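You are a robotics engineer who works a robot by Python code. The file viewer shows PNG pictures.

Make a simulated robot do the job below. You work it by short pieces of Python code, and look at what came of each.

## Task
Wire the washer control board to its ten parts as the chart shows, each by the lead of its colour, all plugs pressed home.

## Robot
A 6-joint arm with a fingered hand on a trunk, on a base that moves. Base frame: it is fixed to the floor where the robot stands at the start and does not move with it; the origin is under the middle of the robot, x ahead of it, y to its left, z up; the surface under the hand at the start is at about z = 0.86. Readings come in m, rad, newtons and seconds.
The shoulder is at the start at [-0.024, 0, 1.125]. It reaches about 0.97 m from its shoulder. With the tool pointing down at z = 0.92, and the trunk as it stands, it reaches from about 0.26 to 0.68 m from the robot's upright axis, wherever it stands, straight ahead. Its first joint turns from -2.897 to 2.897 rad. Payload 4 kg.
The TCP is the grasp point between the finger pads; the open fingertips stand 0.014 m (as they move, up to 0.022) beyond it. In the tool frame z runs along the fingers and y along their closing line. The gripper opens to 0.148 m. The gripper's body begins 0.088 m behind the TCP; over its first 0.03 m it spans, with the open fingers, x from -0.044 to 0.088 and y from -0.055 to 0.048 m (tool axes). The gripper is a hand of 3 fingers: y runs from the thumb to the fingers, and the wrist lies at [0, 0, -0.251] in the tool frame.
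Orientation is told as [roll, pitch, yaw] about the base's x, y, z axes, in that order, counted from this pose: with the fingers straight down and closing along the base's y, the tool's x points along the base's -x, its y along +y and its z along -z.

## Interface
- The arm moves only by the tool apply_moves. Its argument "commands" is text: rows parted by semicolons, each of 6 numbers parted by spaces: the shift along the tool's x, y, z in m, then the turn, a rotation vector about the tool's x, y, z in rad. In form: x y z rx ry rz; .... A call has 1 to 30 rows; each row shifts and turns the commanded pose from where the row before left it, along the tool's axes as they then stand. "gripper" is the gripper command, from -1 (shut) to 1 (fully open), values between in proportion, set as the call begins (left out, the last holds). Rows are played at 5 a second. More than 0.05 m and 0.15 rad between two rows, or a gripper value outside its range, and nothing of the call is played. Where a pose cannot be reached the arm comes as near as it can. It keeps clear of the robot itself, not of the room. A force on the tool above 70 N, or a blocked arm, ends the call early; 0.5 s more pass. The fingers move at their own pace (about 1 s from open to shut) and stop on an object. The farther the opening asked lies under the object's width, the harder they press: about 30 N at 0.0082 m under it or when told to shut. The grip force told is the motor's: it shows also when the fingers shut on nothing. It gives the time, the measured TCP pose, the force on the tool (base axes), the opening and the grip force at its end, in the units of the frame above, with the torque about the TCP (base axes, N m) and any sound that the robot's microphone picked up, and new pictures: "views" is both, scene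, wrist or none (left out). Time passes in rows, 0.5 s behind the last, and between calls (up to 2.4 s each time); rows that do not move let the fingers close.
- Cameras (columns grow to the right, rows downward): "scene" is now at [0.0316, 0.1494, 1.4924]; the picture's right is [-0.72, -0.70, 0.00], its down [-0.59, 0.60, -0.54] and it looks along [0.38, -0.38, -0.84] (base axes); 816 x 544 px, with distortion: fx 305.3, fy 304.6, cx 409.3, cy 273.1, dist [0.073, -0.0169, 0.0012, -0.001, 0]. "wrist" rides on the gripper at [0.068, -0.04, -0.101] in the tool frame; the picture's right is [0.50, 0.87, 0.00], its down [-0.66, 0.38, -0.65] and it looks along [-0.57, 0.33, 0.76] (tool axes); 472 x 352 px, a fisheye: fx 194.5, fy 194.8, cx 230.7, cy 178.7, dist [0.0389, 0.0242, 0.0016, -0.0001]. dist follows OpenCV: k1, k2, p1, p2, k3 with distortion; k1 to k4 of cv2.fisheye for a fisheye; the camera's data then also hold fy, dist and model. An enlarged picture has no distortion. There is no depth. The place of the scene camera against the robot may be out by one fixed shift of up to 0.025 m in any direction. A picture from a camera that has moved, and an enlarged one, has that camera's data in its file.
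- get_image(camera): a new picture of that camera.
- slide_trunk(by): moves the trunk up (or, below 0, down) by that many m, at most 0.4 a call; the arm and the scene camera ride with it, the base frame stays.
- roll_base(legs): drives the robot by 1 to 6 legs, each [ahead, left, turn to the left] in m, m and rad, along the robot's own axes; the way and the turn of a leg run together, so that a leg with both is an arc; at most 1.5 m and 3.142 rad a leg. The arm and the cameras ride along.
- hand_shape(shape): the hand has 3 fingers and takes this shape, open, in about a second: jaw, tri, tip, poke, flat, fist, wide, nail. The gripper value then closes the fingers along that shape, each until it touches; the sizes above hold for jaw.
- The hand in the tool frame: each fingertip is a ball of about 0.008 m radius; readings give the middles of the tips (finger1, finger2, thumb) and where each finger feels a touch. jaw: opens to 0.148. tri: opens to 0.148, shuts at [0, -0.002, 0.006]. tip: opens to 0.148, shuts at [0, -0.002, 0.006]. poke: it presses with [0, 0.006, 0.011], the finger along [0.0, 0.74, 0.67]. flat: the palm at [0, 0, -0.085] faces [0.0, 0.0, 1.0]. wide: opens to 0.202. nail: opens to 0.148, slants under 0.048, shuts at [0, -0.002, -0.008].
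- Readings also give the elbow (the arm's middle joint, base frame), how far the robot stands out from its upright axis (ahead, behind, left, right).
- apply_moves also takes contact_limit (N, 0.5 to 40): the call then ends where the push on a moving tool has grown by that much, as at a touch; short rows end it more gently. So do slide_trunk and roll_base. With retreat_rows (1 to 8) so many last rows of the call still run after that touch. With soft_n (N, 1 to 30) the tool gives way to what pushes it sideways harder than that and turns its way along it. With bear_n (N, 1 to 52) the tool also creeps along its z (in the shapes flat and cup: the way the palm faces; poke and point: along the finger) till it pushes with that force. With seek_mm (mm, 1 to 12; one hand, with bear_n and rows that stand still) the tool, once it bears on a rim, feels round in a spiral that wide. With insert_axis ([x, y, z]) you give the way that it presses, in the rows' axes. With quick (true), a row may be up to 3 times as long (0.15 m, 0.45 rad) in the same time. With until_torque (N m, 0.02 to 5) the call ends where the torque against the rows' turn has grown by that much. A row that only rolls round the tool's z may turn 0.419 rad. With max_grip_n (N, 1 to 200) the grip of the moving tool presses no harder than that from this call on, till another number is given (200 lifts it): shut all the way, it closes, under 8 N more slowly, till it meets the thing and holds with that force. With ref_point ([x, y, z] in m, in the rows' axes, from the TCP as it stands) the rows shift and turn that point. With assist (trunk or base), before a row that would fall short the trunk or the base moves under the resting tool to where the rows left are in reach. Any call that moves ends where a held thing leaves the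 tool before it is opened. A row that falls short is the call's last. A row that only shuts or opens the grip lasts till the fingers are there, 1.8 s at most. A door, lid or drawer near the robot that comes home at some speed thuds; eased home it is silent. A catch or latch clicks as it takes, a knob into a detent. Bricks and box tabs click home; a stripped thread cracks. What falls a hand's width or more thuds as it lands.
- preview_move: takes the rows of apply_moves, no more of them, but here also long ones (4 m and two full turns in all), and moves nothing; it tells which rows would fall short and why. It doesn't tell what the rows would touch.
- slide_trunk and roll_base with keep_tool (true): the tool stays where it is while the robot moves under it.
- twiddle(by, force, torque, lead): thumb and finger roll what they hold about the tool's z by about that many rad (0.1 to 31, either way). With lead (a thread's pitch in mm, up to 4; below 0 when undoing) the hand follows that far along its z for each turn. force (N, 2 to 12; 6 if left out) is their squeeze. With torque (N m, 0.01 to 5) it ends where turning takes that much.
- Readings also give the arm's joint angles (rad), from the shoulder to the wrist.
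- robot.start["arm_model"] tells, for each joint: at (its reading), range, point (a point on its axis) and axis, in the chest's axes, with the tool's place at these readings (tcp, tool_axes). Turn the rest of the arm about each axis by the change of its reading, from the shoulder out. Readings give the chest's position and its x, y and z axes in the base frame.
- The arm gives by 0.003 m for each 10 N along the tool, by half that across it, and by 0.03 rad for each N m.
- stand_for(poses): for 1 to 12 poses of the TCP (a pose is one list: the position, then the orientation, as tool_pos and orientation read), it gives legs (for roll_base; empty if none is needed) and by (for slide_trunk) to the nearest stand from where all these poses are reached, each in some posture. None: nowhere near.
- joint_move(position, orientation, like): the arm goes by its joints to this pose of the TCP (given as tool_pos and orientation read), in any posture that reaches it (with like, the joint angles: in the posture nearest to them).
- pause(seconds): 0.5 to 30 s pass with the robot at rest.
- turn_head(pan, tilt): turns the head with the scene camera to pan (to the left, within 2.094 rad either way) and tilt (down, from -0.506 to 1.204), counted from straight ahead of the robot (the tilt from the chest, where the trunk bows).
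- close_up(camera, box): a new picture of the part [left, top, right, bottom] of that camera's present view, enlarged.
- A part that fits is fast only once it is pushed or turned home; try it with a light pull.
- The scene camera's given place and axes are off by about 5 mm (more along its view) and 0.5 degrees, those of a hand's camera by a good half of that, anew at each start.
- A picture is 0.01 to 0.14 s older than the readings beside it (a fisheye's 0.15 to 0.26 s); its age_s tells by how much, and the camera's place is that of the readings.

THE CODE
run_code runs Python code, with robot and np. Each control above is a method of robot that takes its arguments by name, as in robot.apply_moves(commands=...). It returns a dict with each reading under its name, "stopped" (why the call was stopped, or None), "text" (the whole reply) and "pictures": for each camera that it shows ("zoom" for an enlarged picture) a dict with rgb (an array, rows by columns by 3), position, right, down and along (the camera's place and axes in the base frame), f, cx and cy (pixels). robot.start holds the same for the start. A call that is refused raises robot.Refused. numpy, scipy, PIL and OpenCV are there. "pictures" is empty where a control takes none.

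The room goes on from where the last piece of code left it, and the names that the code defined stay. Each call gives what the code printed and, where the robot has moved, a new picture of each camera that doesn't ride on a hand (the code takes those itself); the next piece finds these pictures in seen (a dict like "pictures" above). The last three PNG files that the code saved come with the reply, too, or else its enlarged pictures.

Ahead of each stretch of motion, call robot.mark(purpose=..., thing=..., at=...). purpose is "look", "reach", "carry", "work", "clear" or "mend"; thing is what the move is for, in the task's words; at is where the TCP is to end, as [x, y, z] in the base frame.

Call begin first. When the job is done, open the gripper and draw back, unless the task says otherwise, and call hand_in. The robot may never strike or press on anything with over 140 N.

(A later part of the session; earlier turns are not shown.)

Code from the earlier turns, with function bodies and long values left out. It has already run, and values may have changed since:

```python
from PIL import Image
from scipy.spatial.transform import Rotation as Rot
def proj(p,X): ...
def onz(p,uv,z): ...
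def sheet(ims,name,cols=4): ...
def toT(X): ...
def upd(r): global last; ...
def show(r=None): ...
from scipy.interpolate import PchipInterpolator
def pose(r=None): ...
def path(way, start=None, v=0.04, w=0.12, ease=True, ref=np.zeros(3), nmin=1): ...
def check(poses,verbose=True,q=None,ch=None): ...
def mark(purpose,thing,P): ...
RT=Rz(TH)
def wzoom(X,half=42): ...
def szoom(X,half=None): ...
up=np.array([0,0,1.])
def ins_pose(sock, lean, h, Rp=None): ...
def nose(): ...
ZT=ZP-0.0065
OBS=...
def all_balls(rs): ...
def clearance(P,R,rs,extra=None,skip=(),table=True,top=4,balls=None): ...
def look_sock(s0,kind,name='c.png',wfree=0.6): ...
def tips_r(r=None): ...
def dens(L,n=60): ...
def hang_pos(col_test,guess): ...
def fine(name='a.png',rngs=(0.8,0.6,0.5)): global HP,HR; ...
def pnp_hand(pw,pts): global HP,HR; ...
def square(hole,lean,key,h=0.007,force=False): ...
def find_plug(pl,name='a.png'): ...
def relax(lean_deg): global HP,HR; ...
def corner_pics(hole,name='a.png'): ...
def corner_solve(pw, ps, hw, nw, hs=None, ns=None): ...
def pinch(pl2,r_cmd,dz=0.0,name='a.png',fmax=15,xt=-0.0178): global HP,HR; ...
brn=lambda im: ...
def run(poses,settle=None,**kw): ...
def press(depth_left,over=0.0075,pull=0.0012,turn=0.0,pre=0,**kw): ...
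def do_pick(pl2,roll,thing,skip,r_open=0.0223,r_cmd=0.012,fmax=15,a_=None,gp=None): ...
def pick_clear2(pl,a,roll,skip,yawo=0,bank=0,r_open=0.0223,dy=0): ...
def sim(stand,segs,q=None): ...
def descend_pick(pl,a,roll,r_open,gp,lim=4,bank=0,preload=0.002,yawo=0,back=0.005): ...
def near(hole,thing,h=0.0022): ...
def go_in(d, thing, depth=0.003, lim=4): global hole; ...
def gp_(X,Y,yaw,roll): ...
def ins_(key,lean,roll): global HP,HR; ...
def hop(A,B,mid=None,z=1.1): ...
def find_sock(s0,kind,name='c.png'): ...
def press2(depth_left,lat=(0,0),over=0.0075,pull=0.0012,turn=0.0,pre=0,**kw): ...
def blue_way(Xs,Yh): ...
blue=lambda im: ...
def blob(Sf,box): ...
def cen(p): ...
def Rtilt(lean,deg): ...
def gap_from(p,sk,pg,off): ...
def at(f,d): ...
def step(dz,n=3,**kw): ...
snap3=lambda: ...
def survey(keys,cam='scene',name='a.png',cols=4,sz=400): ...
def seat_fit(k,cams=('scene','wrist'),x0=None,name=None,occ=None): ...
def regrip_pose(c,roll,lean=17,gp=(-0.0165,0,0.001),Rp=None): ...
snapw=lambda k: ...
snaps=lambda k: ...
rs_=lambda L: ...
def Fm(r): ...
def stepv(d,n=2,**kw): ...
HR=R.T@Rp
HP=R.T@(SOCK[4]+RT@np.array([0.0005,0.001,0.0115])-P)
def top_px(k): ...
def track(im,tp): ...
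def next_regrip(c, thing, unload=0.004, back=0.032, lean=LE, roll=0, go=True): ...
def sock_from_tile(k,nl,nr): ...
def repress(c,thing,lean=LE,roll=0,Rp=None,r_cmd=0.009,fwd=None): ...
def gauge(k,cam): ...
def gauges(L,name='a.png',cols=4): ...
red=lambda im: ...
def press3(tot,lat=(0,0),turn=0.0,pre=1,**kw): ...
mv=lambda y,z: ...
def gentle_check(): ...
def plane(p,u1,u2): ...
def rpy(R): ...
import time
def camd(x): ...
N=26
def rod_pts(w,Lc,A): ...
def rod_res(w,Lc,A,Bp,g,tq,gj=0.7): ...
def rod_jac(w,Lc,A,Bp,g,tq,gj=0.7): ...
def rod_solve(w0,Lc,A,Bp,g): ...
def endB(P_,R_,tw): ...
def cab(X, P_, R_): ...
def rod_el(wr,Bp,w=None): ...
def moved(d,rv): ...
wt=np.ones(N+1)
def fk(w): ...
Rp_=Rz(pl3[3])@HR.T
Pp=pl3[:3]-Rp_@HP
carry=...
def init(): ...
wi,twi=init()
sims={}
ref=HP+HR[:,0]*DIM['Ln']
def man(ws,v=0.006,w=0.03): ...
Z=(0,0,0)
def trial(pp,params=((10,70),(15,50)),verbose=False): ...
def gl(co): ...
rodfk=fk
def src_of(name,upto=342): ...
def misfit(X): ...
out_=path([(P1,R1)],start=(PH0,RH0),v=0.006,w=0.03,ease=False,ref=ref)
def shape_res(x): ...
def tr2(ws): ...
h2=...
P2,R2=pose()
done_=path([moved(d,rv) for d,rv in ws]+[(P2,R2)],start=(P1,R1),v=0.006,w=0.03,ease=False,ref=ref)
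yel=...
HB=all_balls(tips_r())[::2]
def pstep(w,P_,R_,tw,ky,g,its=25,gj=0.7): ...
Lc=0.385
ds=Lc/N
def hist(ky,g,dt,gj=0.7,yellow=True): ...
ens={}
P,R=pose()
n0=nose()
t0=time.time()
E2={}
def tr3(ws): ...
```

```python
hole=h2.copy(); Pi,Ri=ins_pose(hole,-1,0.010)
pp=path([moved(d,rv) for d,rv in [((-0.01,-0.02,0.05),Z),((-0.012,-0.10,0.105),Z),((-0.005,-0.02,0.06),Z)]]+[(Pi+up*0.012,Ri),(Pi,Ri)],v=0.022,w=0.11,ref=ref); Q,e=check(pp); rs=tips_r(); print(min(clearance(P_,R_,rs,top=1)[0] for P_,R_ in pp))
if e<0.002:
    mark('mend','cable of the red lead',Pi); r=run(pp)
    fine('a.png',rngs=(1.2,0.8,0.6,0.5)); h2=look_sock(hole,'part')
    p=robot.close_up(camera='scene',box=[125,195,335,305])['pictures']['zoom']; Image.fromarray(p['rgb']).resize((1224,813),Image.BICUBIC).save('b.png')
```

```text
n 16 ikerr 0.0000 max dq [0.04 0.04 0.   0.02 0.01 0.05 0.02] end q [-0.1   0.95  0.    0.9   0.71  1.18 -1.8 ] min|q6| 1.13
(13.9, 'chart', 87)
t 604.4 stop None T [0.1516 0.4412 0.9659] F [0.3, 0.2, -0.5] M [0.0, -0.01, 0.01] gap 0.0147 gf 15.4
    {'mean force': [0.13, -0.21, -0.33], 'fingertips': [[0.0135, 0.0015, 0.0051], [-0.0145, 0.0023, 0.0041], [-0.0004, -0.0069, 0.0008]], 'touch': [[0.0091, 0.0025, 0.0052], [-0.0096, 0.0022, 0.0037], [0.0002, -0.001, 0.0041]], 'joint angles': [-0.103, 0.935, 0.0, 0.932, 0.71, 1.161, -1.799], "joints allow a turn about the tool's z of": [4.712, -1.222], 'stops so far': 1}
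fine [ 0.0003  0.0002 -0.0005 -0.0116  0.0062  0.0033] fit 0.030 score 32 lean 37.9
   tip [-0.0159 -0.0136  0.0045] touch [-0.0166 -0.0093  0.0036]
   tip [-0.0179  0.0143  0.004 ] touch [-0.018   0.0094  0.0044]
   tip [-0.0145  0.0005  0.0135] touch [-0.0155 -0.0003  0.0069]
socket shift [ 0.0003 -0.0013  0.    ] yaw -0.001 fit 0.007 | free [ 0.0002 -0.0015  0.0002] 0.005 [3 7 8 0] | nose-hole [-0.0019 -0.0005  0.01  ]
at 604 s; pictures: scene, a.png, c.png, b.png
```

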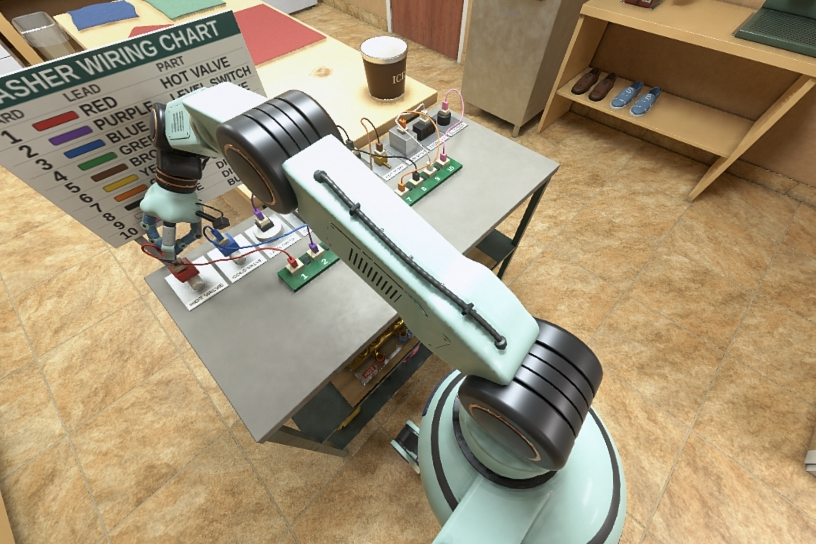

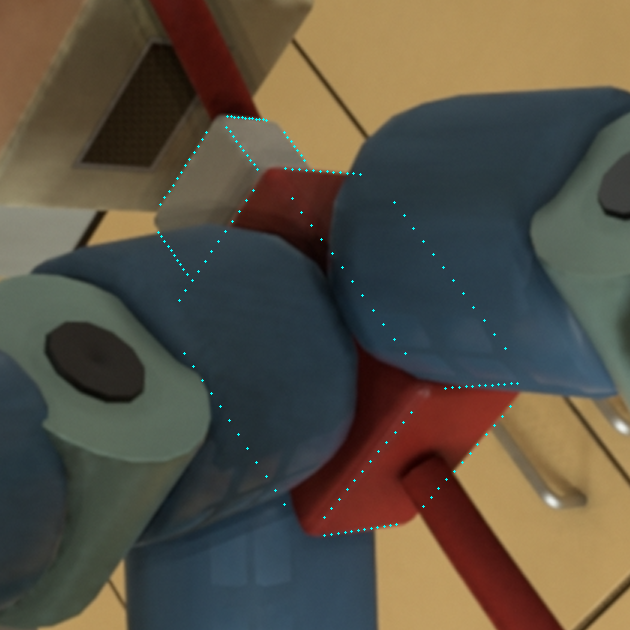

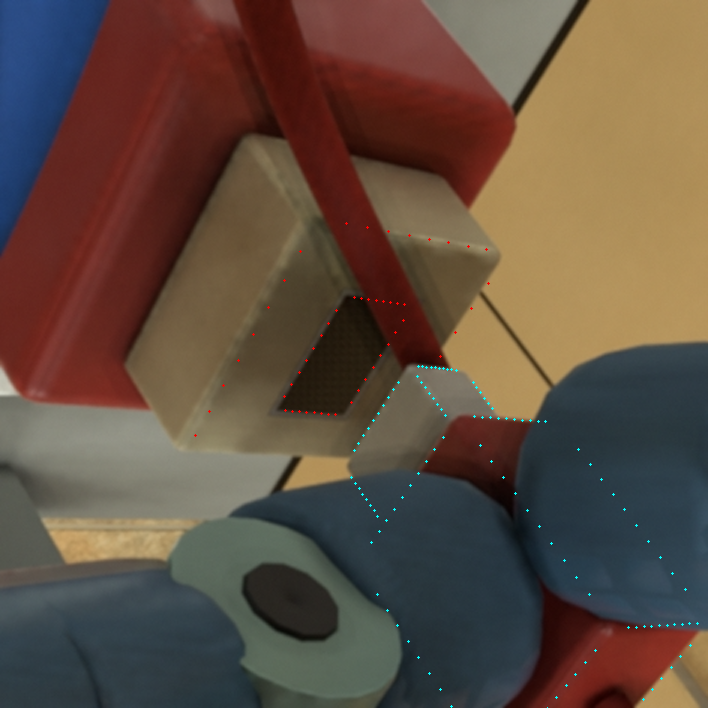

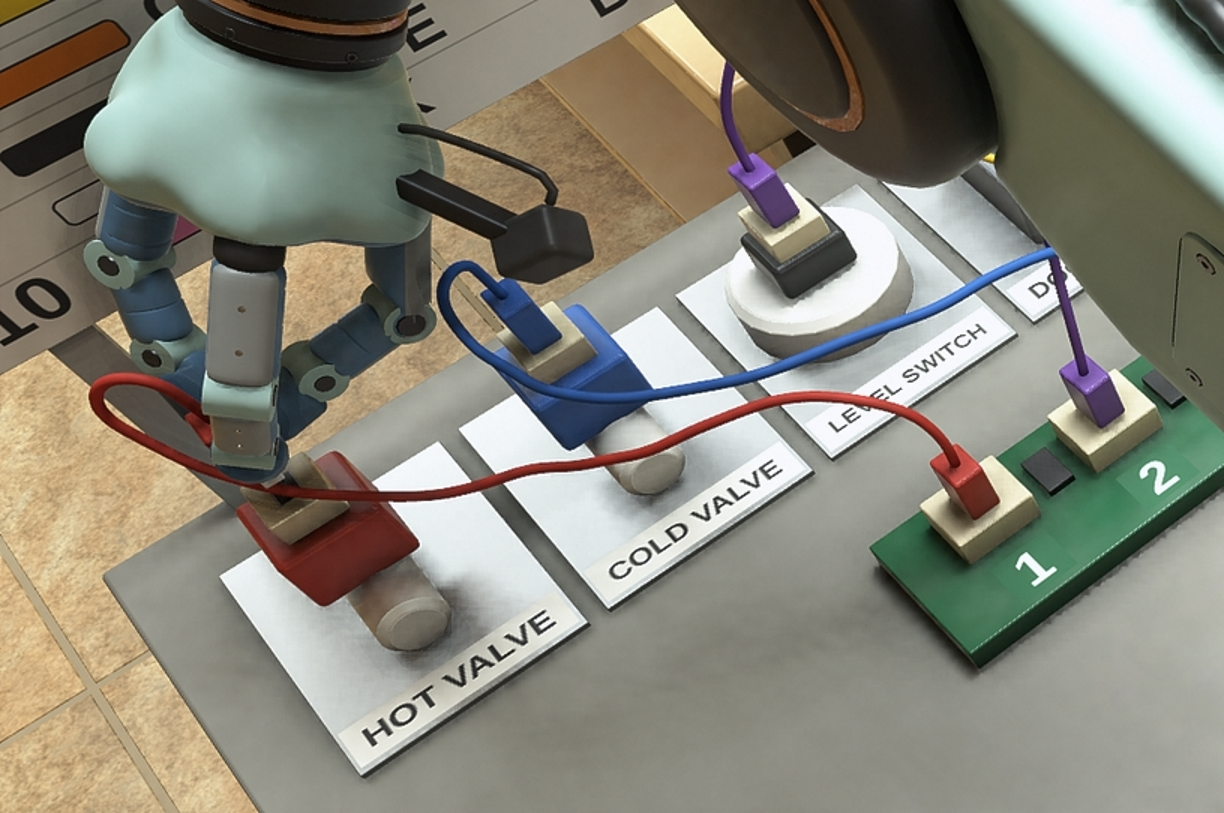

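```python
hole=(hole+h2)/2
pw0=wzoom(hole+up*0.004,38); ps0=szoom(hole+up*0.008,22)
r=upd(robot.pause(seconds=2)); show(r)
pw=wzoom(hole+up*0.004,38); ps=szoom(hole+up*0.008,22)
sheet([pw0['rgb'],pw['rgb']],'a.png'); Image.fromarray(ps['rgb']).save('b.png')
```

```text
t 606.4 stop None T [0.1516 0.4412 0.9661] F [-0.5, -0.8, 0.0] M [-0.01, 0.02, 0.02] gap 0.0147 gf 15.0
    {'mean force': [0.24, -0.1, -0.02], 'fingertips': [[0.0135, 0.0015, 0.0051], [-0.0145, 0.0023, 0.0041], [-0.0004, -0.0069, 0.0008]], 'touch': [[0.0087, 0.002, 0.0046], [-0.0085, 0.0016, 0.0039], [-0.0002, -0.0016, 0.0039]], 'joint angles': [-0.105, 0.935, 0.0, 0.932, 0.71, 1.161, -1.799], 'stops so far': 1}
at 606 s; pictures: scene, a.png, b.png
```

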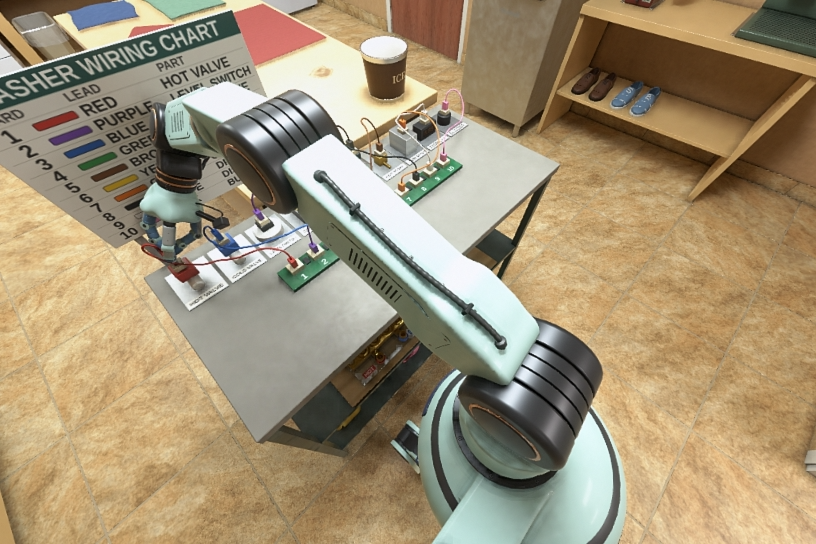

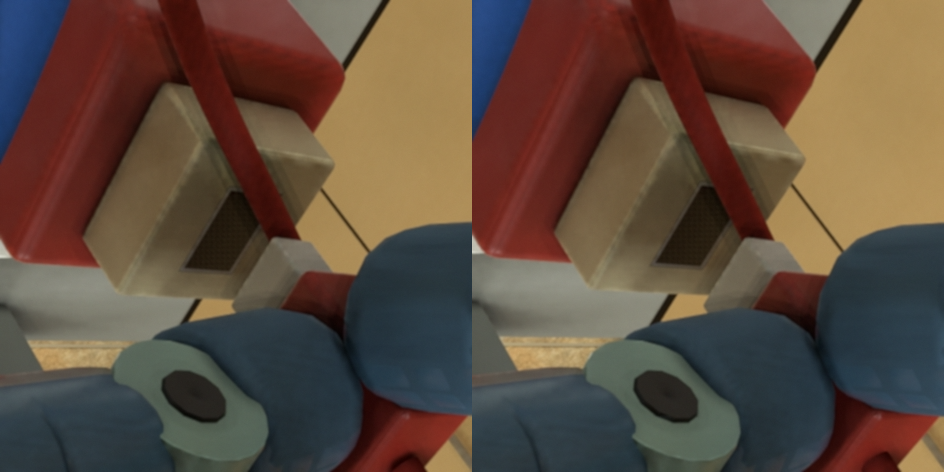

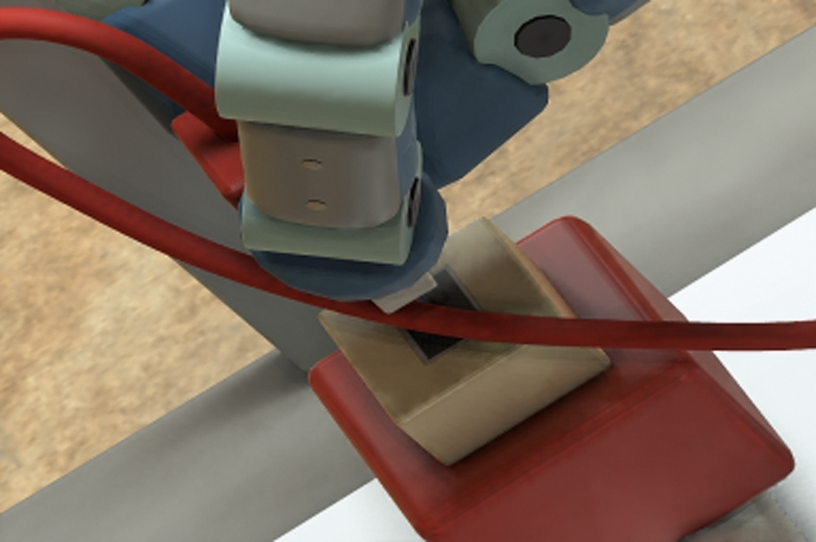

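```python
hs=onz(ps,np.array([[443.,315]]),hole[2])[0]; hw=onz(pw,np.array([[222.,227]]),hole[2])[0]; print((hs-hw)@RT,(hw-hole)@RT,(nose()-hw)@RT)
psc=dict(ps,position=np.array(ps['position'])-(hs-hw))
cw=np.array([(180,10),(197,62),(215,110),(250,175),(282,232),(330,315)],float); cwi=PchipInterpolator(np.arange(6),cw)(np.linspace(0,5,200))
for uv in ((800,335),(700,335),(600,333),(500,330),(410,317),(340,305)):
    zs=np.linspace(-0.01,0.02,121); Xs=np.array([onz(psc,np.array([uv],float),hole[2]+z)[0] for z in zs]); U=proj(pw,Xs); dd=np.linalg.norm(U[:,None]-cwi[None],axis=2).min(1); i=dd.argmin(); print(uv,((Xs[i]-hw)@RT*1000).round(1),dd[i].round(1))
for uv in ((484,217),(611,362),(400,428),(320,318),(570,215),(793,462)): print(((onz(psc,np.array([uv],float),hole[2])[0]-hw)@RT*1000).round(1))
print(OBS['hot_s'],OBS['hot'],OBS['hot_pipe'],toT(hw))
```

```text
[0.0008 0.003  0.    ] [-0.0004 -0.0022  0.    ] [-0.0013  0.001   0.0102]
(800, 335) [-35.  -32.7  -3.8] 125.4
(700, 335) [-27.9 -23.3  -1. ] 8.5
(600, 333) [-18.7 -13.8   0. ] 1.0
(500, 330) [-11.5  -4.8   3. ] 0.5
(410, 317) [-5.8  2.2  7.8] 0.8
(340, 305) [-1.8  7.4 12. ] 1.2
[ 12.2 -11.3   0. ]
[-24.4 -12.7   0. ]
[-14.1  12.3   0. ]
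[11.8 12.1  0. ]
[  3.8 -19.9   0. ]
[-58.2 -22.7   0. ]
((np.float64(0.13975168831542092), np.float64(0.4396829972266658), 0.85), (np.float64(0.16775168831542095), np.float64(0.46368299722666584), np.float64(0.9278709666164154))) ((np.float64(0.13275168831542095), np.float64(0.4306829972266658), 0.85), (np.float64(0.17475168831542093), np.float64(0.47268299722666585), np.float64(0.9158709666164154))) ((0.11, np.float64(0.4386829972266658), 0.85), (0.2, np.float64(0.46468299722666584), 0.888)) [0.1531 0.4487 0.9275]
at 606 s; pictures: none, as the robot has not moved
```

```python
hole=hw-RT[:,1]*0.0+up*(hole[2]-hw[2]); P3,R3=pose()
n0_=n0.copy(); sw_=path([moved(d,rv) for d,rv in [((-0.01,-0.02,0.05),Z),((-0.012,-0.10,0.105),Z),((-0.005,-0.02,0.06),Z)]]+[(P3+up*0.012,R3),(P3,R3)],start=(P2,R2),v=0.006,w=0.03,ease=False,ref=ref)
ens={}; t0=time.time()
def hist2(ky,g,gj,dt=0):
    w=wi.copy()
    for f in np.linspace(0,1,3): w,X=pstep(w,Pp,Rp_,twi+dt*f,0.1,g,30,gj)
    w0_=w.copy(); o_=[]
    for seq in (carry,out_,done_,sw_):
        for P_,R_ in seq: w,X=pstep(w,P_,R_,twi+dt,ky,g,8,gj)
        o_.append(cab(X,P_,R_).round(0).tolist())
    ens[ky,g,gj,dt]=w; print(ky,g,gj,dt,o_,round(time.time()-t0))
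for ky,gj in ((20,1.0),(20,2.0),(50,1.0),(50,2.5),(100,2.5),(30,6)):
    for dt in (0,-0.8,0.8): hist2(ky,150,gj,dt)
```

```text
20 150 1.0 0 [[0.0, -3.0], [-16.0, -4.0], [-45.0, 15.0], [-24.0, 0.0]] 6
20 150 1.0 -0.8 [[-5.0, -6.0], [-25.0, -6.0], [-46.0, 43.0], [-20.0, -4.0]] 10
20 150 1.0 0.8 [[-45.0, 44.0], [-21.0, 65.0], [-43.0, 64.0], [-42.0, 57.0]] 16
20 150 2.0 0 [[10.0, -3.0], [-3.0, -4.0], [-3.0, -5.0], [25.0, -2.0]] 22
20 150 2.0 -0.8 [[26.0, 1.0], [14.0, 1.0], [34.0, -2.0], [41.0, 48.0]] 29
20 150 2.0 0.8 [[-22.0, -3.0], [-47.0, -2.0], [-46.0, 45.0], [-30.0, -2.0]] 35
50 150 1.0 0 [[0.0, -2.0], [-13.0, -5.0], [-19.0, 1.0], [-12.0, -3.0]] 43
50 150 1.0 -0.8 [[-27.0, -13.0], [-42.0, -16.0], [-45.0, 42.0], [-46.0, -1.0]] 50
50 150 1.0 0.8 [[-29.0, -6.0], [-49.0, -8.0], [-46.0, 46.0], [-46.0, 46.0]] 57
50 150 2.5 0 [[6.0, -3.0], [-6.0, -4.0], [-5.0, -3.0], [8.0, -5.0]] 63
50 150 2.5 -0.8 [[-18.0, -18.0], [-27.0, -22.0], [-29.0, -11.0], [-3.0, -13.0]] 70
50 150 2.5 0.8 [[-16.0, -7.0], [-32.0, -10.0], [-38.0, 4.0], [-24.0, -4.0]] 80
100 150 2.5 0 [[4.0, -3.0], [-8.0, -5.0], [-9.0, 0.0], [-2.0, -3.0]] 87
100 150 2.5 -0.8 [[-30.0, -28.0], [-39.0, -33.0], [-42.0, -18.0], [-27.0, -21.0]] 94
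100 150 2.5 0.8 [[-13.0, -9.0], [-27.0, -13.0], [-37.0, 2.0], [-28.0, -4.0]] 100
30 150 6 0 [[18.0, -4.0], [3.0, -4.0], [-1.0, -7.0], [23.0, -4.0]] 109
30 150 6 -0.8 [[26.0, -7.0], [13.0, -5.0], [28.0, -10.0], [44.0, 6.0]] 118
30 150 6 0.8 [[-5.0, -5.0], [-20.0, -8.0], [-11.0, -5.0], [-1.0, -5.0]] 126
at 606 s; pictures: none, as the robot has not moved
```

```python
ens={}; t0=time.time()
for ky,gj,dt in ((30,6,0.6),(50,2.5,0.1),(90,4,0.15),(20,2,0.35)): hist2(ky,150,gj,dt)
P,R=pose(); n0=nose()
def tr4(ws,verbose=False):
    pp=path([moved(d,rv) for d,rv in ws]+[(P+up*0.015,R),(P,R)],start=(P,R),v=0.007,w=0.035,ease=False,ref=ref); out=[]
    for (ky,g,gj,dt),w in ens.items():
        for P_,R_ in pp: w,X=pstep(w,P_,R_,twi+dt,ky,g,7,gj)
        out.append(cab(X,P,R).round(0).tolist())
    return out
C_={'right20':[((-0.01,-0.02,0.05),Z),((-0.012,-0.2,0.14),Z),((-0.005,-0.03,0.08),Z)],
    'right_pull':[((-0.01,-0.02,0.05),Z),((-0.012,-0.12,0.10),Z),((-0.005,-0.05,0.16),Z),((-0.005,0.04,0.06),Z)],
    'pull':[((0,0.06,0.03),Z)],
    'upright_ccw':[((-0.04,0,0.06),(-0.6,0,0)),((-0.05,0,0.06),(Rot.from_rotvec([0,0,1.2])*Rot.from_rotvec([-0.6,0,0])).as_rotvec()),((-0.04,0,0.06),(-0.3,0,0.2))],
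    'tilt_far':[((-0.07,-0.02,0.05),(0,0.25,0))],
    'tilt_near':[((0,-0.02,0.06),(0,-0.7,0))]}
for k,ws_ in C_.items(): print(k,tr4(ws_),round(time.time()-t0))
```

```text
30 150 6 0.6 [[-1.0, -5.0], [-15.0, -7.0], [-7.0, -5.0], [5.0, -5.0]] 8
50 150 2.5 0.1 [[2.0, -3.0], [-10.0, -5.0], [-5.0, -3.0], [6.0, -4.0]] 15
90 150 4 0.15 [[2.0, -5.0], [-9.0, -6.0], [-5.0, -3.0], [3.0, -5.0]] 22
20 150 2 0.35 [[-5.0, -4.0], [-22.0, -6.0], [-31.0, 3.0], [-5.0, -5.0]] 29
right20 [[11.0, -6.0], [18.0, -4.0], [13.0, -5.0], [12.0, -4.0]] 37
right_pull [[8.0, -15.0], [16.0, -14.0], [10.0, -15.0], [3.0, -12.0]] 45
pull [[10.0, -21.0], [15.0, -22.0], [12.0, -24.0], [-8.0, -13.0]] 47
upright_ccw [[15.0, -5.0], [28.0, -3.0], [19.0, -6.0], [23.0, -2.0]] 59
tilt_far [[5.0, -4.0], [10.0, -3.0], [7.0, -5.0], [-3.0, -3.0]] 62
tilt_near [[9.0, -3.0], [13.0, -2.0], [9.0, -4.0], [1.0, -3.0]] 66
at 606 s; pictures: none, as the robot has not moved
```

```python
src=src_of('pstep',500).replace("        for i in np.where(X[:,2]<ZT+0.002)[0]:","""        L_=(Xm-hole)@RT
        for lo,hi in ((np.array([-0.012,-0.010,-0.02]),np.array([0.012,0.010,-0.002])),(np.array([-0.019,-0.019,-0.06]),np.array([0.019,0.019,-0.014]))):
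            q=L_-np.clip(L_,lo,hi); dd=np.linalg.norm(q,axis=1)
            for i in np.where((dd<0.0036)&(dd>1e-5))[0]: rowsJ.append(((RT@(q[i]/dd[i]))@Jm(i)*1500)[None]); rr.append([(dd[i]-0.0036)*1500])
        for i in np.where(X[:,2]<ZT+0.002)[0]:"""); exec(src)
rv_=lambda yaw,rx:(Rot.from_rotvec([0,0,yaw])*Rot.from_rotvec([rx,0,0])).as_rotvec()
def mk(ws,**kw): return path([moved(d,rv) for d,rv in ws],start=(P,R),ref=ref,**kw)
def tr5(ws):
    pp=mk(ws,v=0.005,w=0.035,ease=False)+[moved((0.0013*f,-0.001*f,-0.007-0.0005*k),Z) for k,f in ((0,0.5),(2,1),(6,1),(10,1),(14,1))]; out=[]
    for (ky,g,gj,dt),w in ens.items():
        for P_,R_ in pp: w,X=pstep(w,P_,R_,twi+dt,ky,g,7,gj)
        out.append(cab(X,P_,R_).round(0).tolist())
    pq=mk(ws,v=0.02,w=0.11); Q,e=check(pq,verbose=False); return out,'ik %.4f'%e,Q[:,6].min().round(2),Q[:,3].min().round(2),min(clearance(P_,R_,rs,top=1)[0] for P_,R_ in pq)
tail=[((-0.028,0.022,0.012),Z),((-0.018,0.014,-0.005),Z),((0,0,-0.0065),Z)]
C_={'comb':[((-0.005,0.004,0.012),Z)]+tail,
    'pull_comb':[((0,0.01,0.02),Z),((0,0.05,0.025),Z)]+tail,
    'ccw_comb':[((-0.03,-0.01,0.04),(-0.3,0,0.1)),((-0.06,-0.03,0.06),rv_(1.0,-0.55)),((-0.04,0.02,0.04),rv_(0.2,-0.2))]+tail,
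    'right_pull_comb':[((-0.01,-0.02,0.05),Z),((-0.012,-0.18,0.13),Z),((-0.005,-0.03,0.09),Z),((-0.005,0.05,0.04),Z)]+tail}
t0=time.time()
for k,ws_ in C_.items(): print(k,tr5(ws_),round(time.time()-t0))
```

```text
comb ([[11.0, 5.0], [18.0, 3.0], [10.0, 5.0], [8.0, 5.0]], 'ik 0.0000', np.float64(-1.83), np.float64(0.93), (16.3, 'plug_cold', 61)) 4
pull_comb ([[20.0, -6.0], [26.0, -8.0], [29.0, -9.0], [19.0, -5.0]], 'ik 0.0000', np.float64(-1.83), np.float64(0.86), (16.3, 'plug_cold', 61)) 10
ccw_comb ([[15.0, 5.0], [24.0, -0.0], [19.0, -2.0], [19.0, 2.0]], 'ik 0.0000', np.float64(-2.31), np.float64(0.88), (16.3, 'plug_cold', 61)) 21
right_pull_comb ([[20.0, -6.0], [24.0, -7.0], [20.0, -7.0], [20.0, -6.0]], 'ik 0.0000', np.float64(-1.85), np.float64(0.8), (16.3, 'plug_cold', 61)) 36
at 606 s; pictures: none, as the robot has not moved
```

```python
pp=mk([((0,0.01,0.02),Z),((0,0.055,0.028),Z),((-0.028,0.024,0.014),Z),((-0.019,0.014,-0.005),Z)],v=0.014,w=0.11); Q,e=check(pp)
mark('mend','cable of the red lead',pp[-1][0]); r=run(pp)
pw=wzoom(hole+up*0.004-RT[:,0]*0.008+RT[:,1]*0.008,45); ps=szoom(hole+up*0.008,26)
Image.fromarray(pw['rgb']).resize((708,708),Image.BICUBIC).save('a.png'); Image.fromarray(ps['rgb']).save('b.png'); print((nose()-hole)@RT)
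```

```text
n 12 ikerr 0.0000 max dq [0.02 0.05 0.   0.11 0.02 0.04 0.06] end q [-0.13  0.88  0.    1.05  0.73  1.1  -1.83] min|q6| 1.09
t 609.4 stop None T [0.1342 0.4548 0.961 ] F [-0.2, 0.5, 0.5] M [0.01, 0.03, 0.02] gap 0.0147 gf 15.4
    {'mean force': [-0.15, 0.26, -0.41], 'fingertips': [[0.0135, 0.0015, 0.0051], [-0.0142, 0.0019, 0.0049], [-0.0007, -0.0046, 0.0007]], 'touch': [[0.0093, 0.0014, 0.0052], [-0.0092, 0.0017, 0.0037], [0.0002, -0.0012, 0.0042]], 'joint angles': [-0.126, 0.887, 0.0, 1.047, 0.731, 1.098, -1.829], "joints allow a turn about the tool's z of": [4.712, -1.047], 'stops so far': 1}
[-0.0187  0.0146  0.0051]
at 610 s; pictures: scene, a.png, b.png
```

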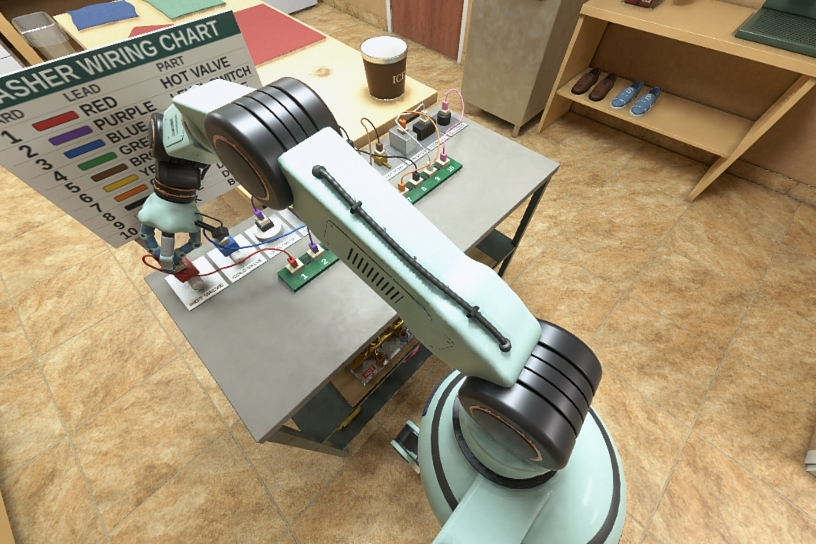

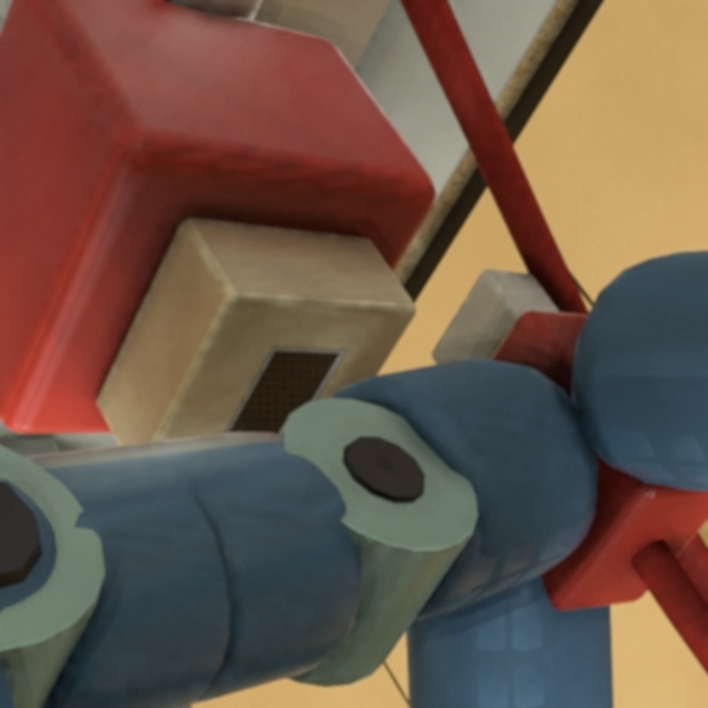

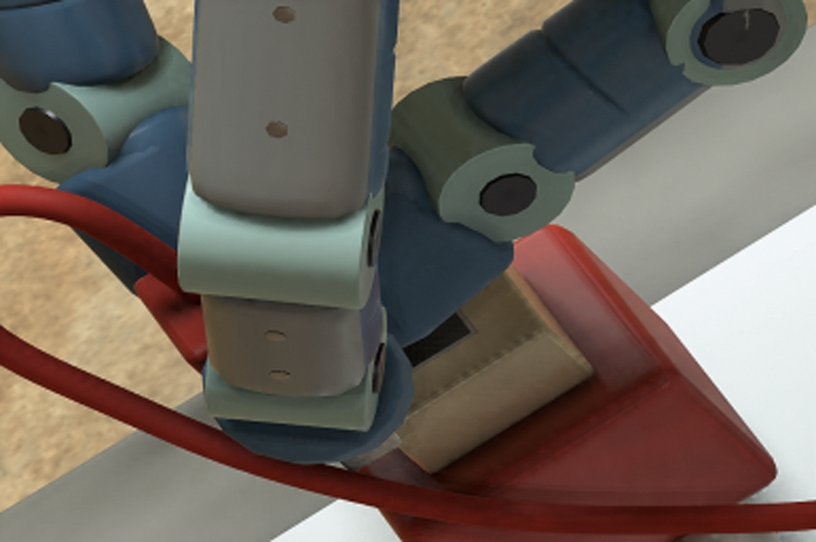

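```python
cs_=onz(ps,np.array([[433.,474]]),hole[2])[0]; cw_=onz(pw,np.array([[414.,311]])/1.5,hole[2])[0]; print((cs_-cw_)@RT,(cw_-hole)@RT)
psc=dict(ps,position=np.array(ps['position'])-(cs_-cw_))
cw=np.array([(390,-80),(425,0),(460,75),(500,160),(535,245),(572,305),(680,450)],float)/1.5; cwi=PchipInterpolator(np.arange(7),cw)(np.linspace(0,6,300))
for uv in ((700,520),(600,520),(500,513),(400,497),(300,477),(200,440)):
    zs=np.linspace(-0.02,0.03,201); Xs=np.array([onz(psc,np.array([uv],float),hole[2]+z)[0] for z in zs]); U=proj(pw,Xs); dd=np.linalg.norm(U[:,None]-cwi[None],axis=2).min(1); i=dd.argmin(); print(uv,((Xs[i]-nose())@RT*1000).round(1),dd[i].round(1))
fine('a.png')
```

```text
[-0.0104  0.0014  0.    ] [-0.014   0.0119  0.    ]
(700, 520) [-30.3 -25.   -3.6] 0.7
(600, 520) [-23.1 -15.8  -1.1] 0.4
(500, 513) [-16.   -7.4   2.4] 0.6
(400, 497) [-9.8 -0.1  7.9] 0.5
(300, 477) [-5.9  6.4 15.9] 1.0
(200, 440) [-0.7 11.4 24.9] 20.0
fine [ 0.0001  0.     -0.0004 -0.0119  0.0037  0.0147] fit 0.032 score 31 lean 37.7
   tip [-0.0162 -0.0135  0.0047] touch [-0.0161 -0.0093  0.0047]
   tip [-0.0169  0.0142  0.0044] touch [-0.0177  0.0092  0.0053]
   tip [-0.0161  0.0007  0.0121] touch [-0.0154 -0.0002  0.0073]
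at 610 s; pictures: a.png
```

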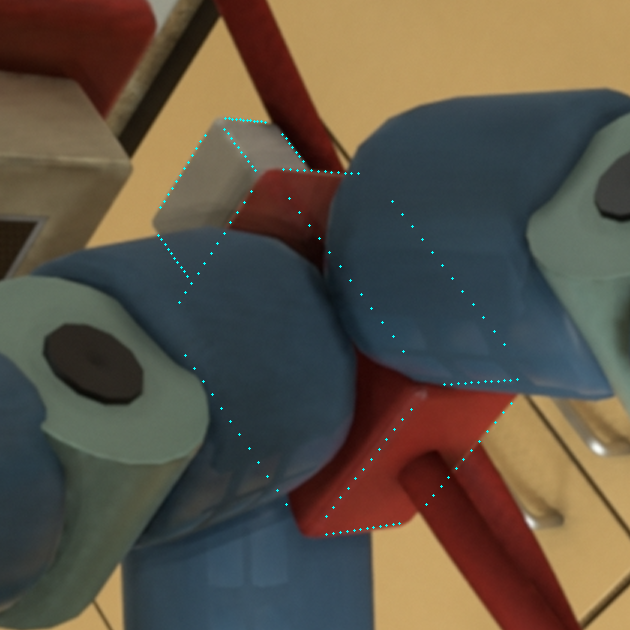

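```python
cs_=onz(ps,np.array([[557.,325]]),hole[2])[0]; cw_=onz(pw,np.array([[231.,297]])/1.5,hole[2])[0]; print((cs_-cw_)@RT,(cw_-hole)@RT)
psc=dict(ps,position=np.array(ps['position'])-(cs_-cw_))
for uv in ((700,520),(600,520),(500,513),(400,497),(300,477),(200,440)):
    zs=np.linspace(-0.03,0.03,241); Xs=np.array([onz(psc,np.array([uv],float),hole[2]+z)[0] for z in zs]); U=proj(pw,Xs); dd=np.linalg.norm(U[:,None]-cwi[None],axis=2).min(1); i=dd.argmin(); v_=(Xs[i]-nose())@RT*1000; print(uv,v_.round(1),dd[i].round(1),'offset %.1f'%(v_[:2]@[-0.78,0.62]))
```

```text
[0.0014 0.0016 0.    ] [-0.014  -0.0111  0.    ]
(700, 520) [-32.2 -24.4 -13.3] 15.0 offset 10.0
(600, 520) [-24.6 -15.1 -11.1] 0.6 offset 9.9
(500, 513) [-17.6  -6.6  -7.3] 0.4 offset 9.6
(400, 497) [-10.3   1.   -2.6] 0.6 offset 8.7
(300, 477) [-5.1  7.9  4.4] 0.5 offset 8.8
(200, 440) [-2.2 12.6 15.7] 0.5 offset 9.5
at 610 s; pictures: none, as the robot has not moved
```

```python
hole=hole+RT@np.array([0,0.0004,0])
P,R=pose(); n0=nose(); dn=(n0-hole)@RT
ws=[(np.array(d)*0.001-dn,Z) for d in ((-8,22,1.0),(5.5,20,1.0),(5,15.5,2.2),(0,0,1.8))]
pp=mk(ws,v=0.0055,w=0.11); Q,e=check(pp); print(min(clearance(P_,R_,rs,top=1)[0] for P_,R_ in pp))
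mark('carry','free plug of the red lead',ins_pose(hole,-1,-0.009)[0]); r=run(pp+[pp[-1]],contact_limit=3); print((nose()-hole)@RT)
pw,ps=corner_pics(hole); pw2=wzoom(hole+up*0.004,40); ps2=szoom(hole+up*0.008,22); Image.fromarray(pw2['rgb']).resize((708,708),Image.BICUBIC).save('b.png'); Image.fromarray(ps2['rgb']).save('c.png')
```

```text
n 11 ikerr 0.0000 max dq [0.01 0.02 0.   0.05 0.01 0.02 0.02] end q [-0.1   0.95  0.    0.92  0.71  1.16 -1.81] min|q6| 1.10
(10.4, 'chart', 87)
t 612.2 stop None T [0.151  0.4419 0.9576] F [-0.3, -0.3, 0.2] M [0.0, -0.01, 0.0] gap 0.0146 gf 15.1
    {'fingertips': [[0.0135, 0.0015, 0.0051], [-0.0142, 0.0019, 0.0049], [-0.0007, -0.0046, 0.0007]], 'touch': [[0.0095, 0.0021, 0.005], [-0.0086, 0.0025, 0.0041], [0.0003, -0.0012, 0.0043]], 'joint angles': [-0.103, 0.948, 0.0, 0.932, 0.714, 1.152, -1.808], "joints allow a turn about the tool's z of": [4.712, -1.047], 'stops so far': 1}
[-0.0017  0.0017  0.0017]
at 612 s; pictures: scene, a.png, b.png, c.png
```

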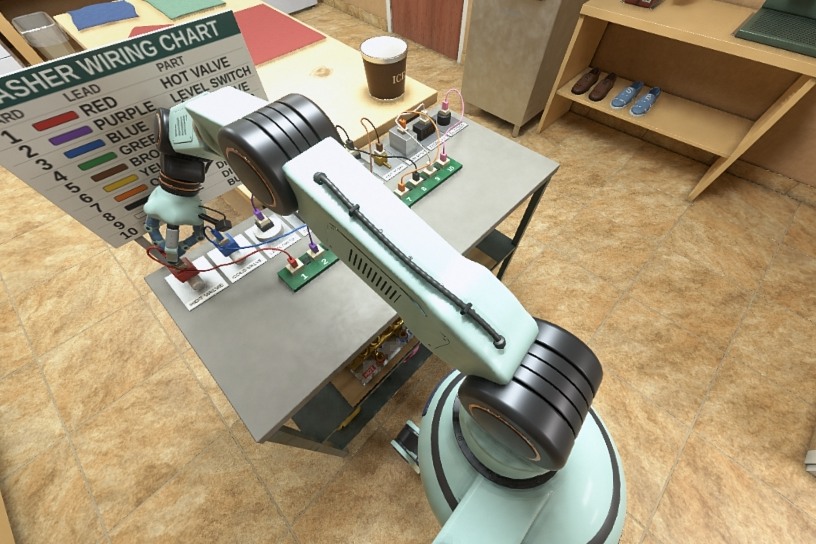

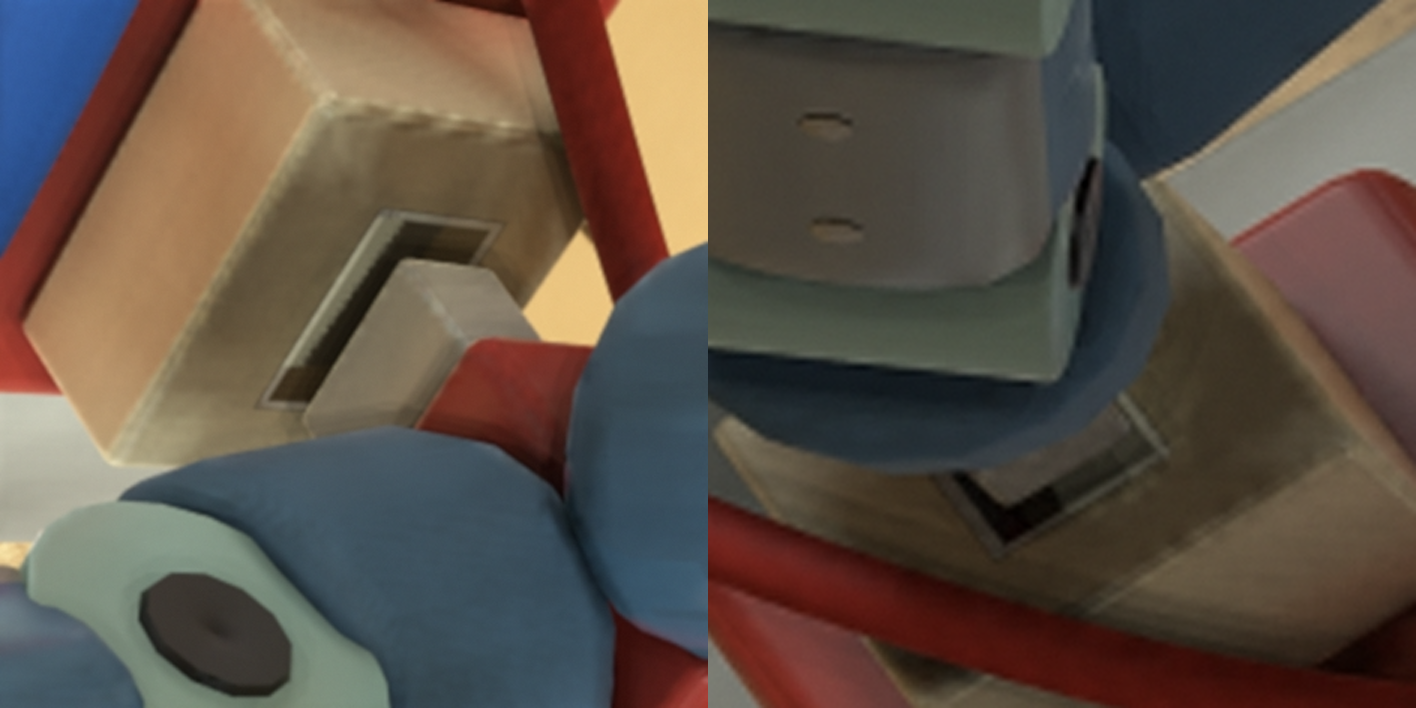

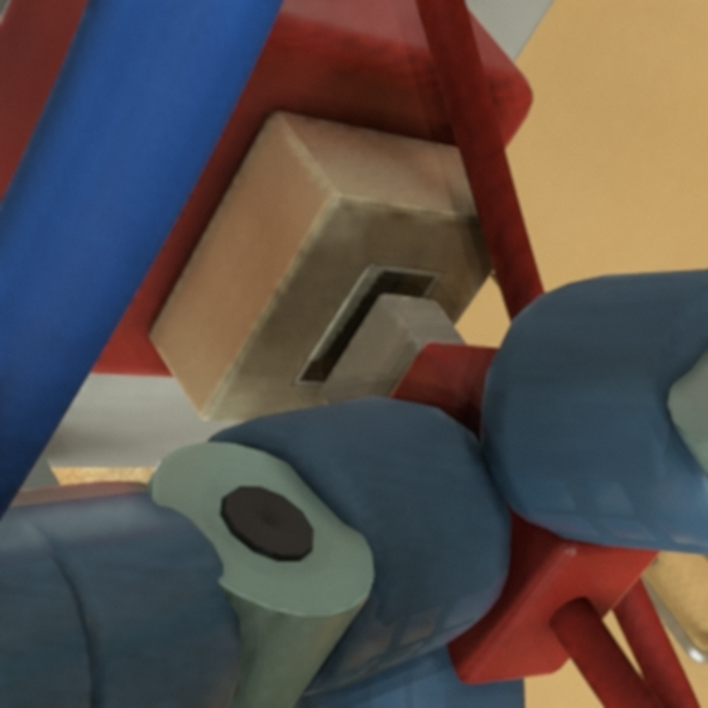

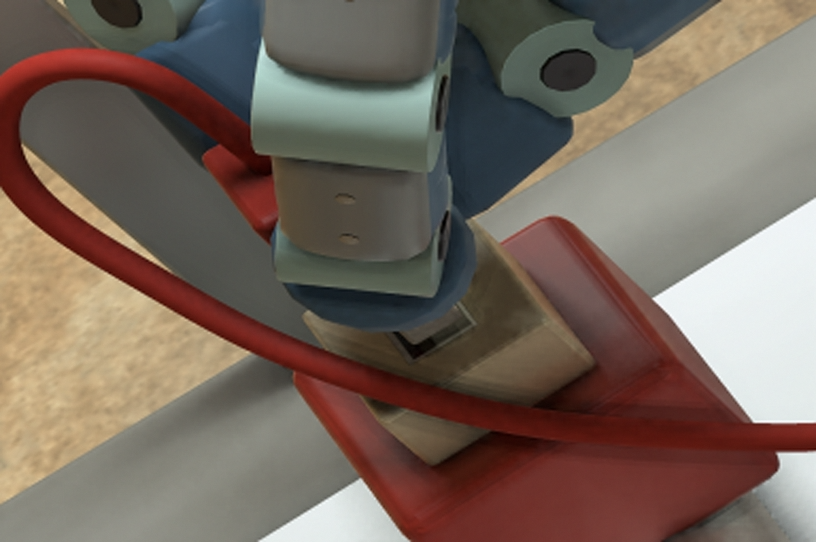

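```python
d=corner_solve(pw,ps,(439.5,223.5),(445,263.5),(1081,496.5),(1067.5,467))
d1=corner_solve(pw,ps,(389,218),(403,259),(1157,450),(1130,425))
d2=corner_solve(pw,ps,(490,229),(487,268),(1005,543),(1005,509))
fine('a.png'); h3=look_sock(hole,'part'); print(Rot.from_matrix(ins_pose(hole,-1,0)[1]@pose()[1].T).as_rotvec()@RT)
```

```text
wrist [2.6557 2.327  0.    ] scene [ 2.3688 -0.3272  0.    ] height 2.0928037660994496 -> [ 0.6312 -0.429   2.0928]
wrist [2.6103 2.8545 0.    ] scene [2.6088 0.2939 0.    ] height 2.1399201577604177 -> [0.6565 0.1523 2.1399]
wrist [2.7029 1.7586 0.    ] scene [ 2.1298 -0.944   0.    ] height 2.0137347893172173 -> [ 0.6365 -1.0056  2.0137]
fine [-0.0008 -0.0006  0.001   0.0044  0.0055 -0.0124] fit 0.028 score 30 lean 37.4
   tip [-0.0153 -0.0131  0.0036] touch [-0.0158 -0.0091  0.0032]
   tip [-0.0163  0.0146  0.0032] touch [-0.0172  0.009   0.0032]
   tip [-0.0154  0.0012  0.011 ] touch [-0.0146  0.0002  0.0061]
socket shift [-0.0023  0.0014  0.    ] yaw 0.001 fit 0.007 | free [-0.0024  0.0011  0.0002] 0.004 [0 7 1 7] | nose-hole [-0.0002 -0.0006  0.0024]
[-0.0067  0.0056 -0.0116]
at 612 s; pictures: a.png, c.png
```

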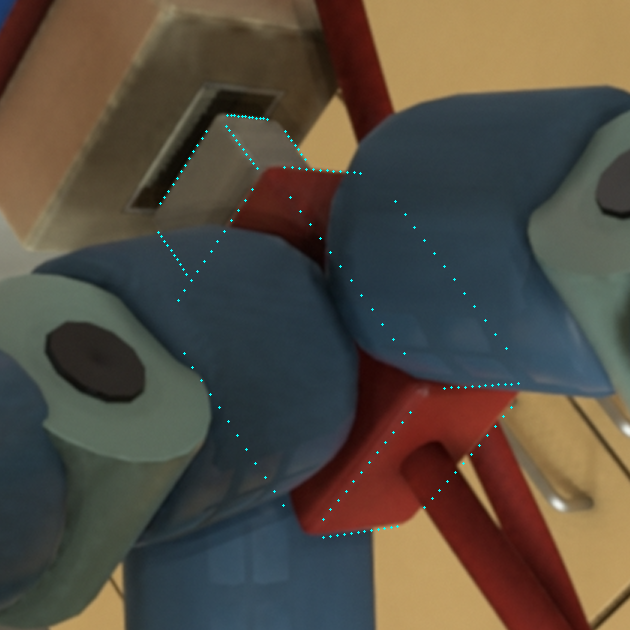

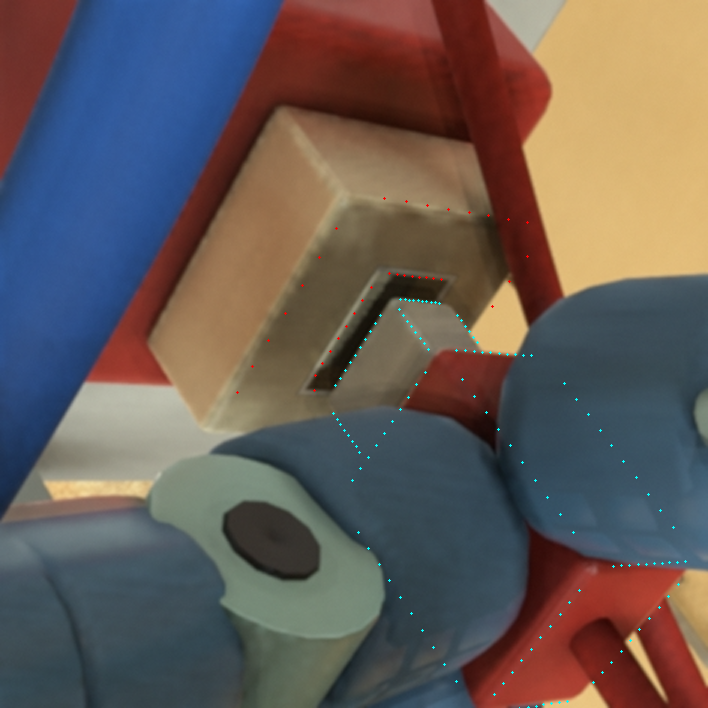

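```python
mark('work','free plug of the red lead',pose()[0]-up*0.011)
go_in(np.array([-0.0001,-0.0004,0.0021]),'free plug of the red lead')
```

```text
t 614.0 stop None T [0.1528 0.4423 0.9536] F [0.4, -0.3, 3.3] M [-0.02, 0.04, 0.01] gap 0.0146 gf 15.4
    {'mean force': [0.45, -0.28, 3.04], 'fingertips': [[0.0135, 0.0015, 0.0051], [-0.0142, 0.0019, 0.0049], [-0.0007, -0.0046, 0.0007]], 'touch': [[0.0089, 0.0025, 0.0046], [-0.009, 0.0022, 0.0038], [0.0, -0.0003, 0.004]], 'joint angles': [-0.103, 0.953, 0.0, 0.932, 0.716, 1.147, -1.813], "joints allow a turn about the tool's z of": [4.712, -1.047], 'stops so far': 1}
[ 0.0018  0.     -0.0019]
at 614 s; pictures: scene, a.png
```

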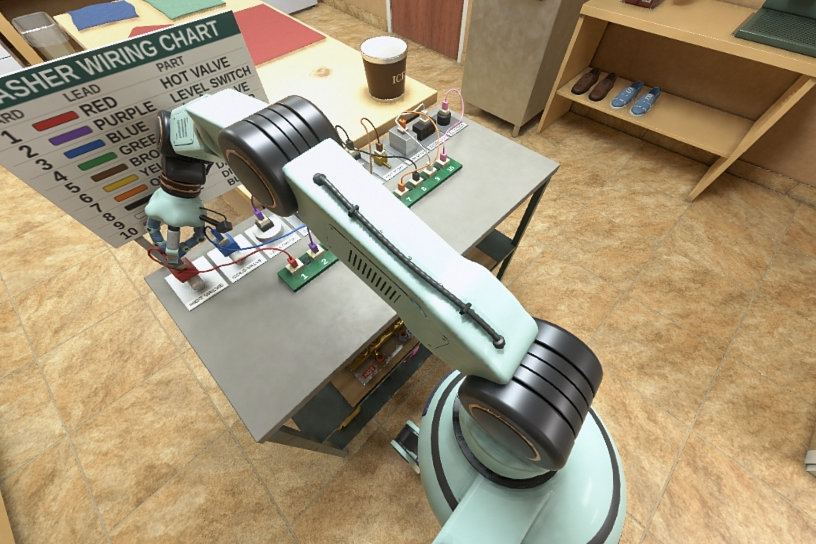

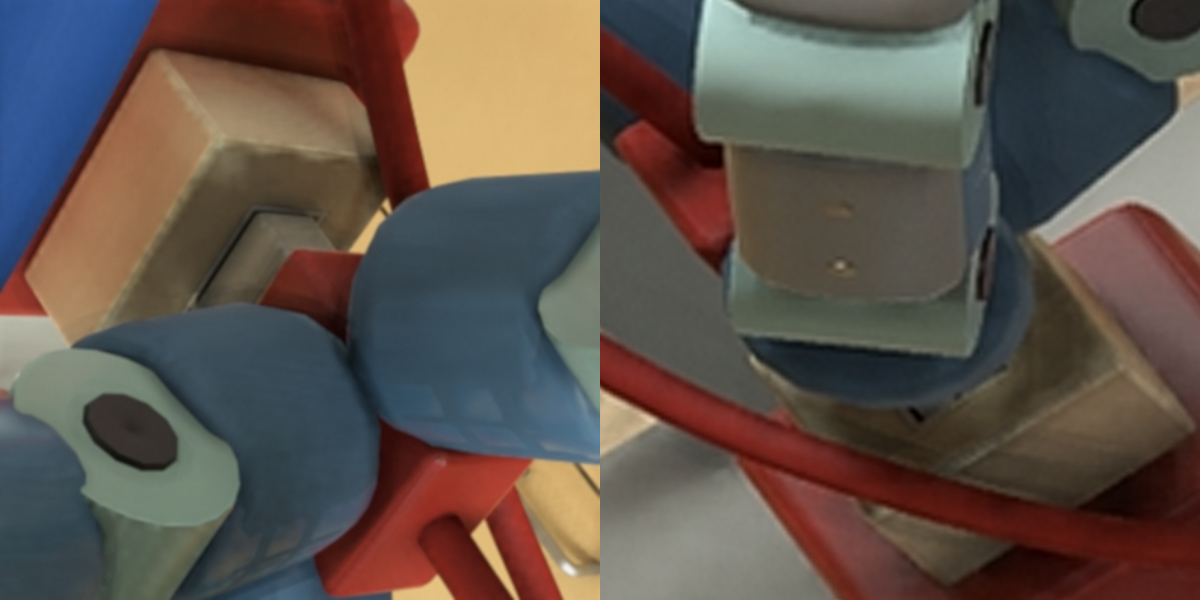

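```python
pw,ps=corner_pics(hole,'b.png'); fine('a.png'); print((nose()-hole)@RT)
```

```text
fine [-0.0001  0.0003 -0.0006 -0.0191  0.0001  0.0008] fit 0.012 score 9 lean 37.4
   tip [-0.0152 -0.0135  0.004 ] touch [-0.0163 -0.0089  0.0035]
   tip [-0.0162  0.0142  0.0041] touch [-0.0171  0.009   0.0044]
   tip [-0.0153  0.0007  0.0116] touch [-0.0152  0.      0.0062]
[ 0.0021  0.0006 -0.0018]
at 614 s; pictures: b.png, a.png
```

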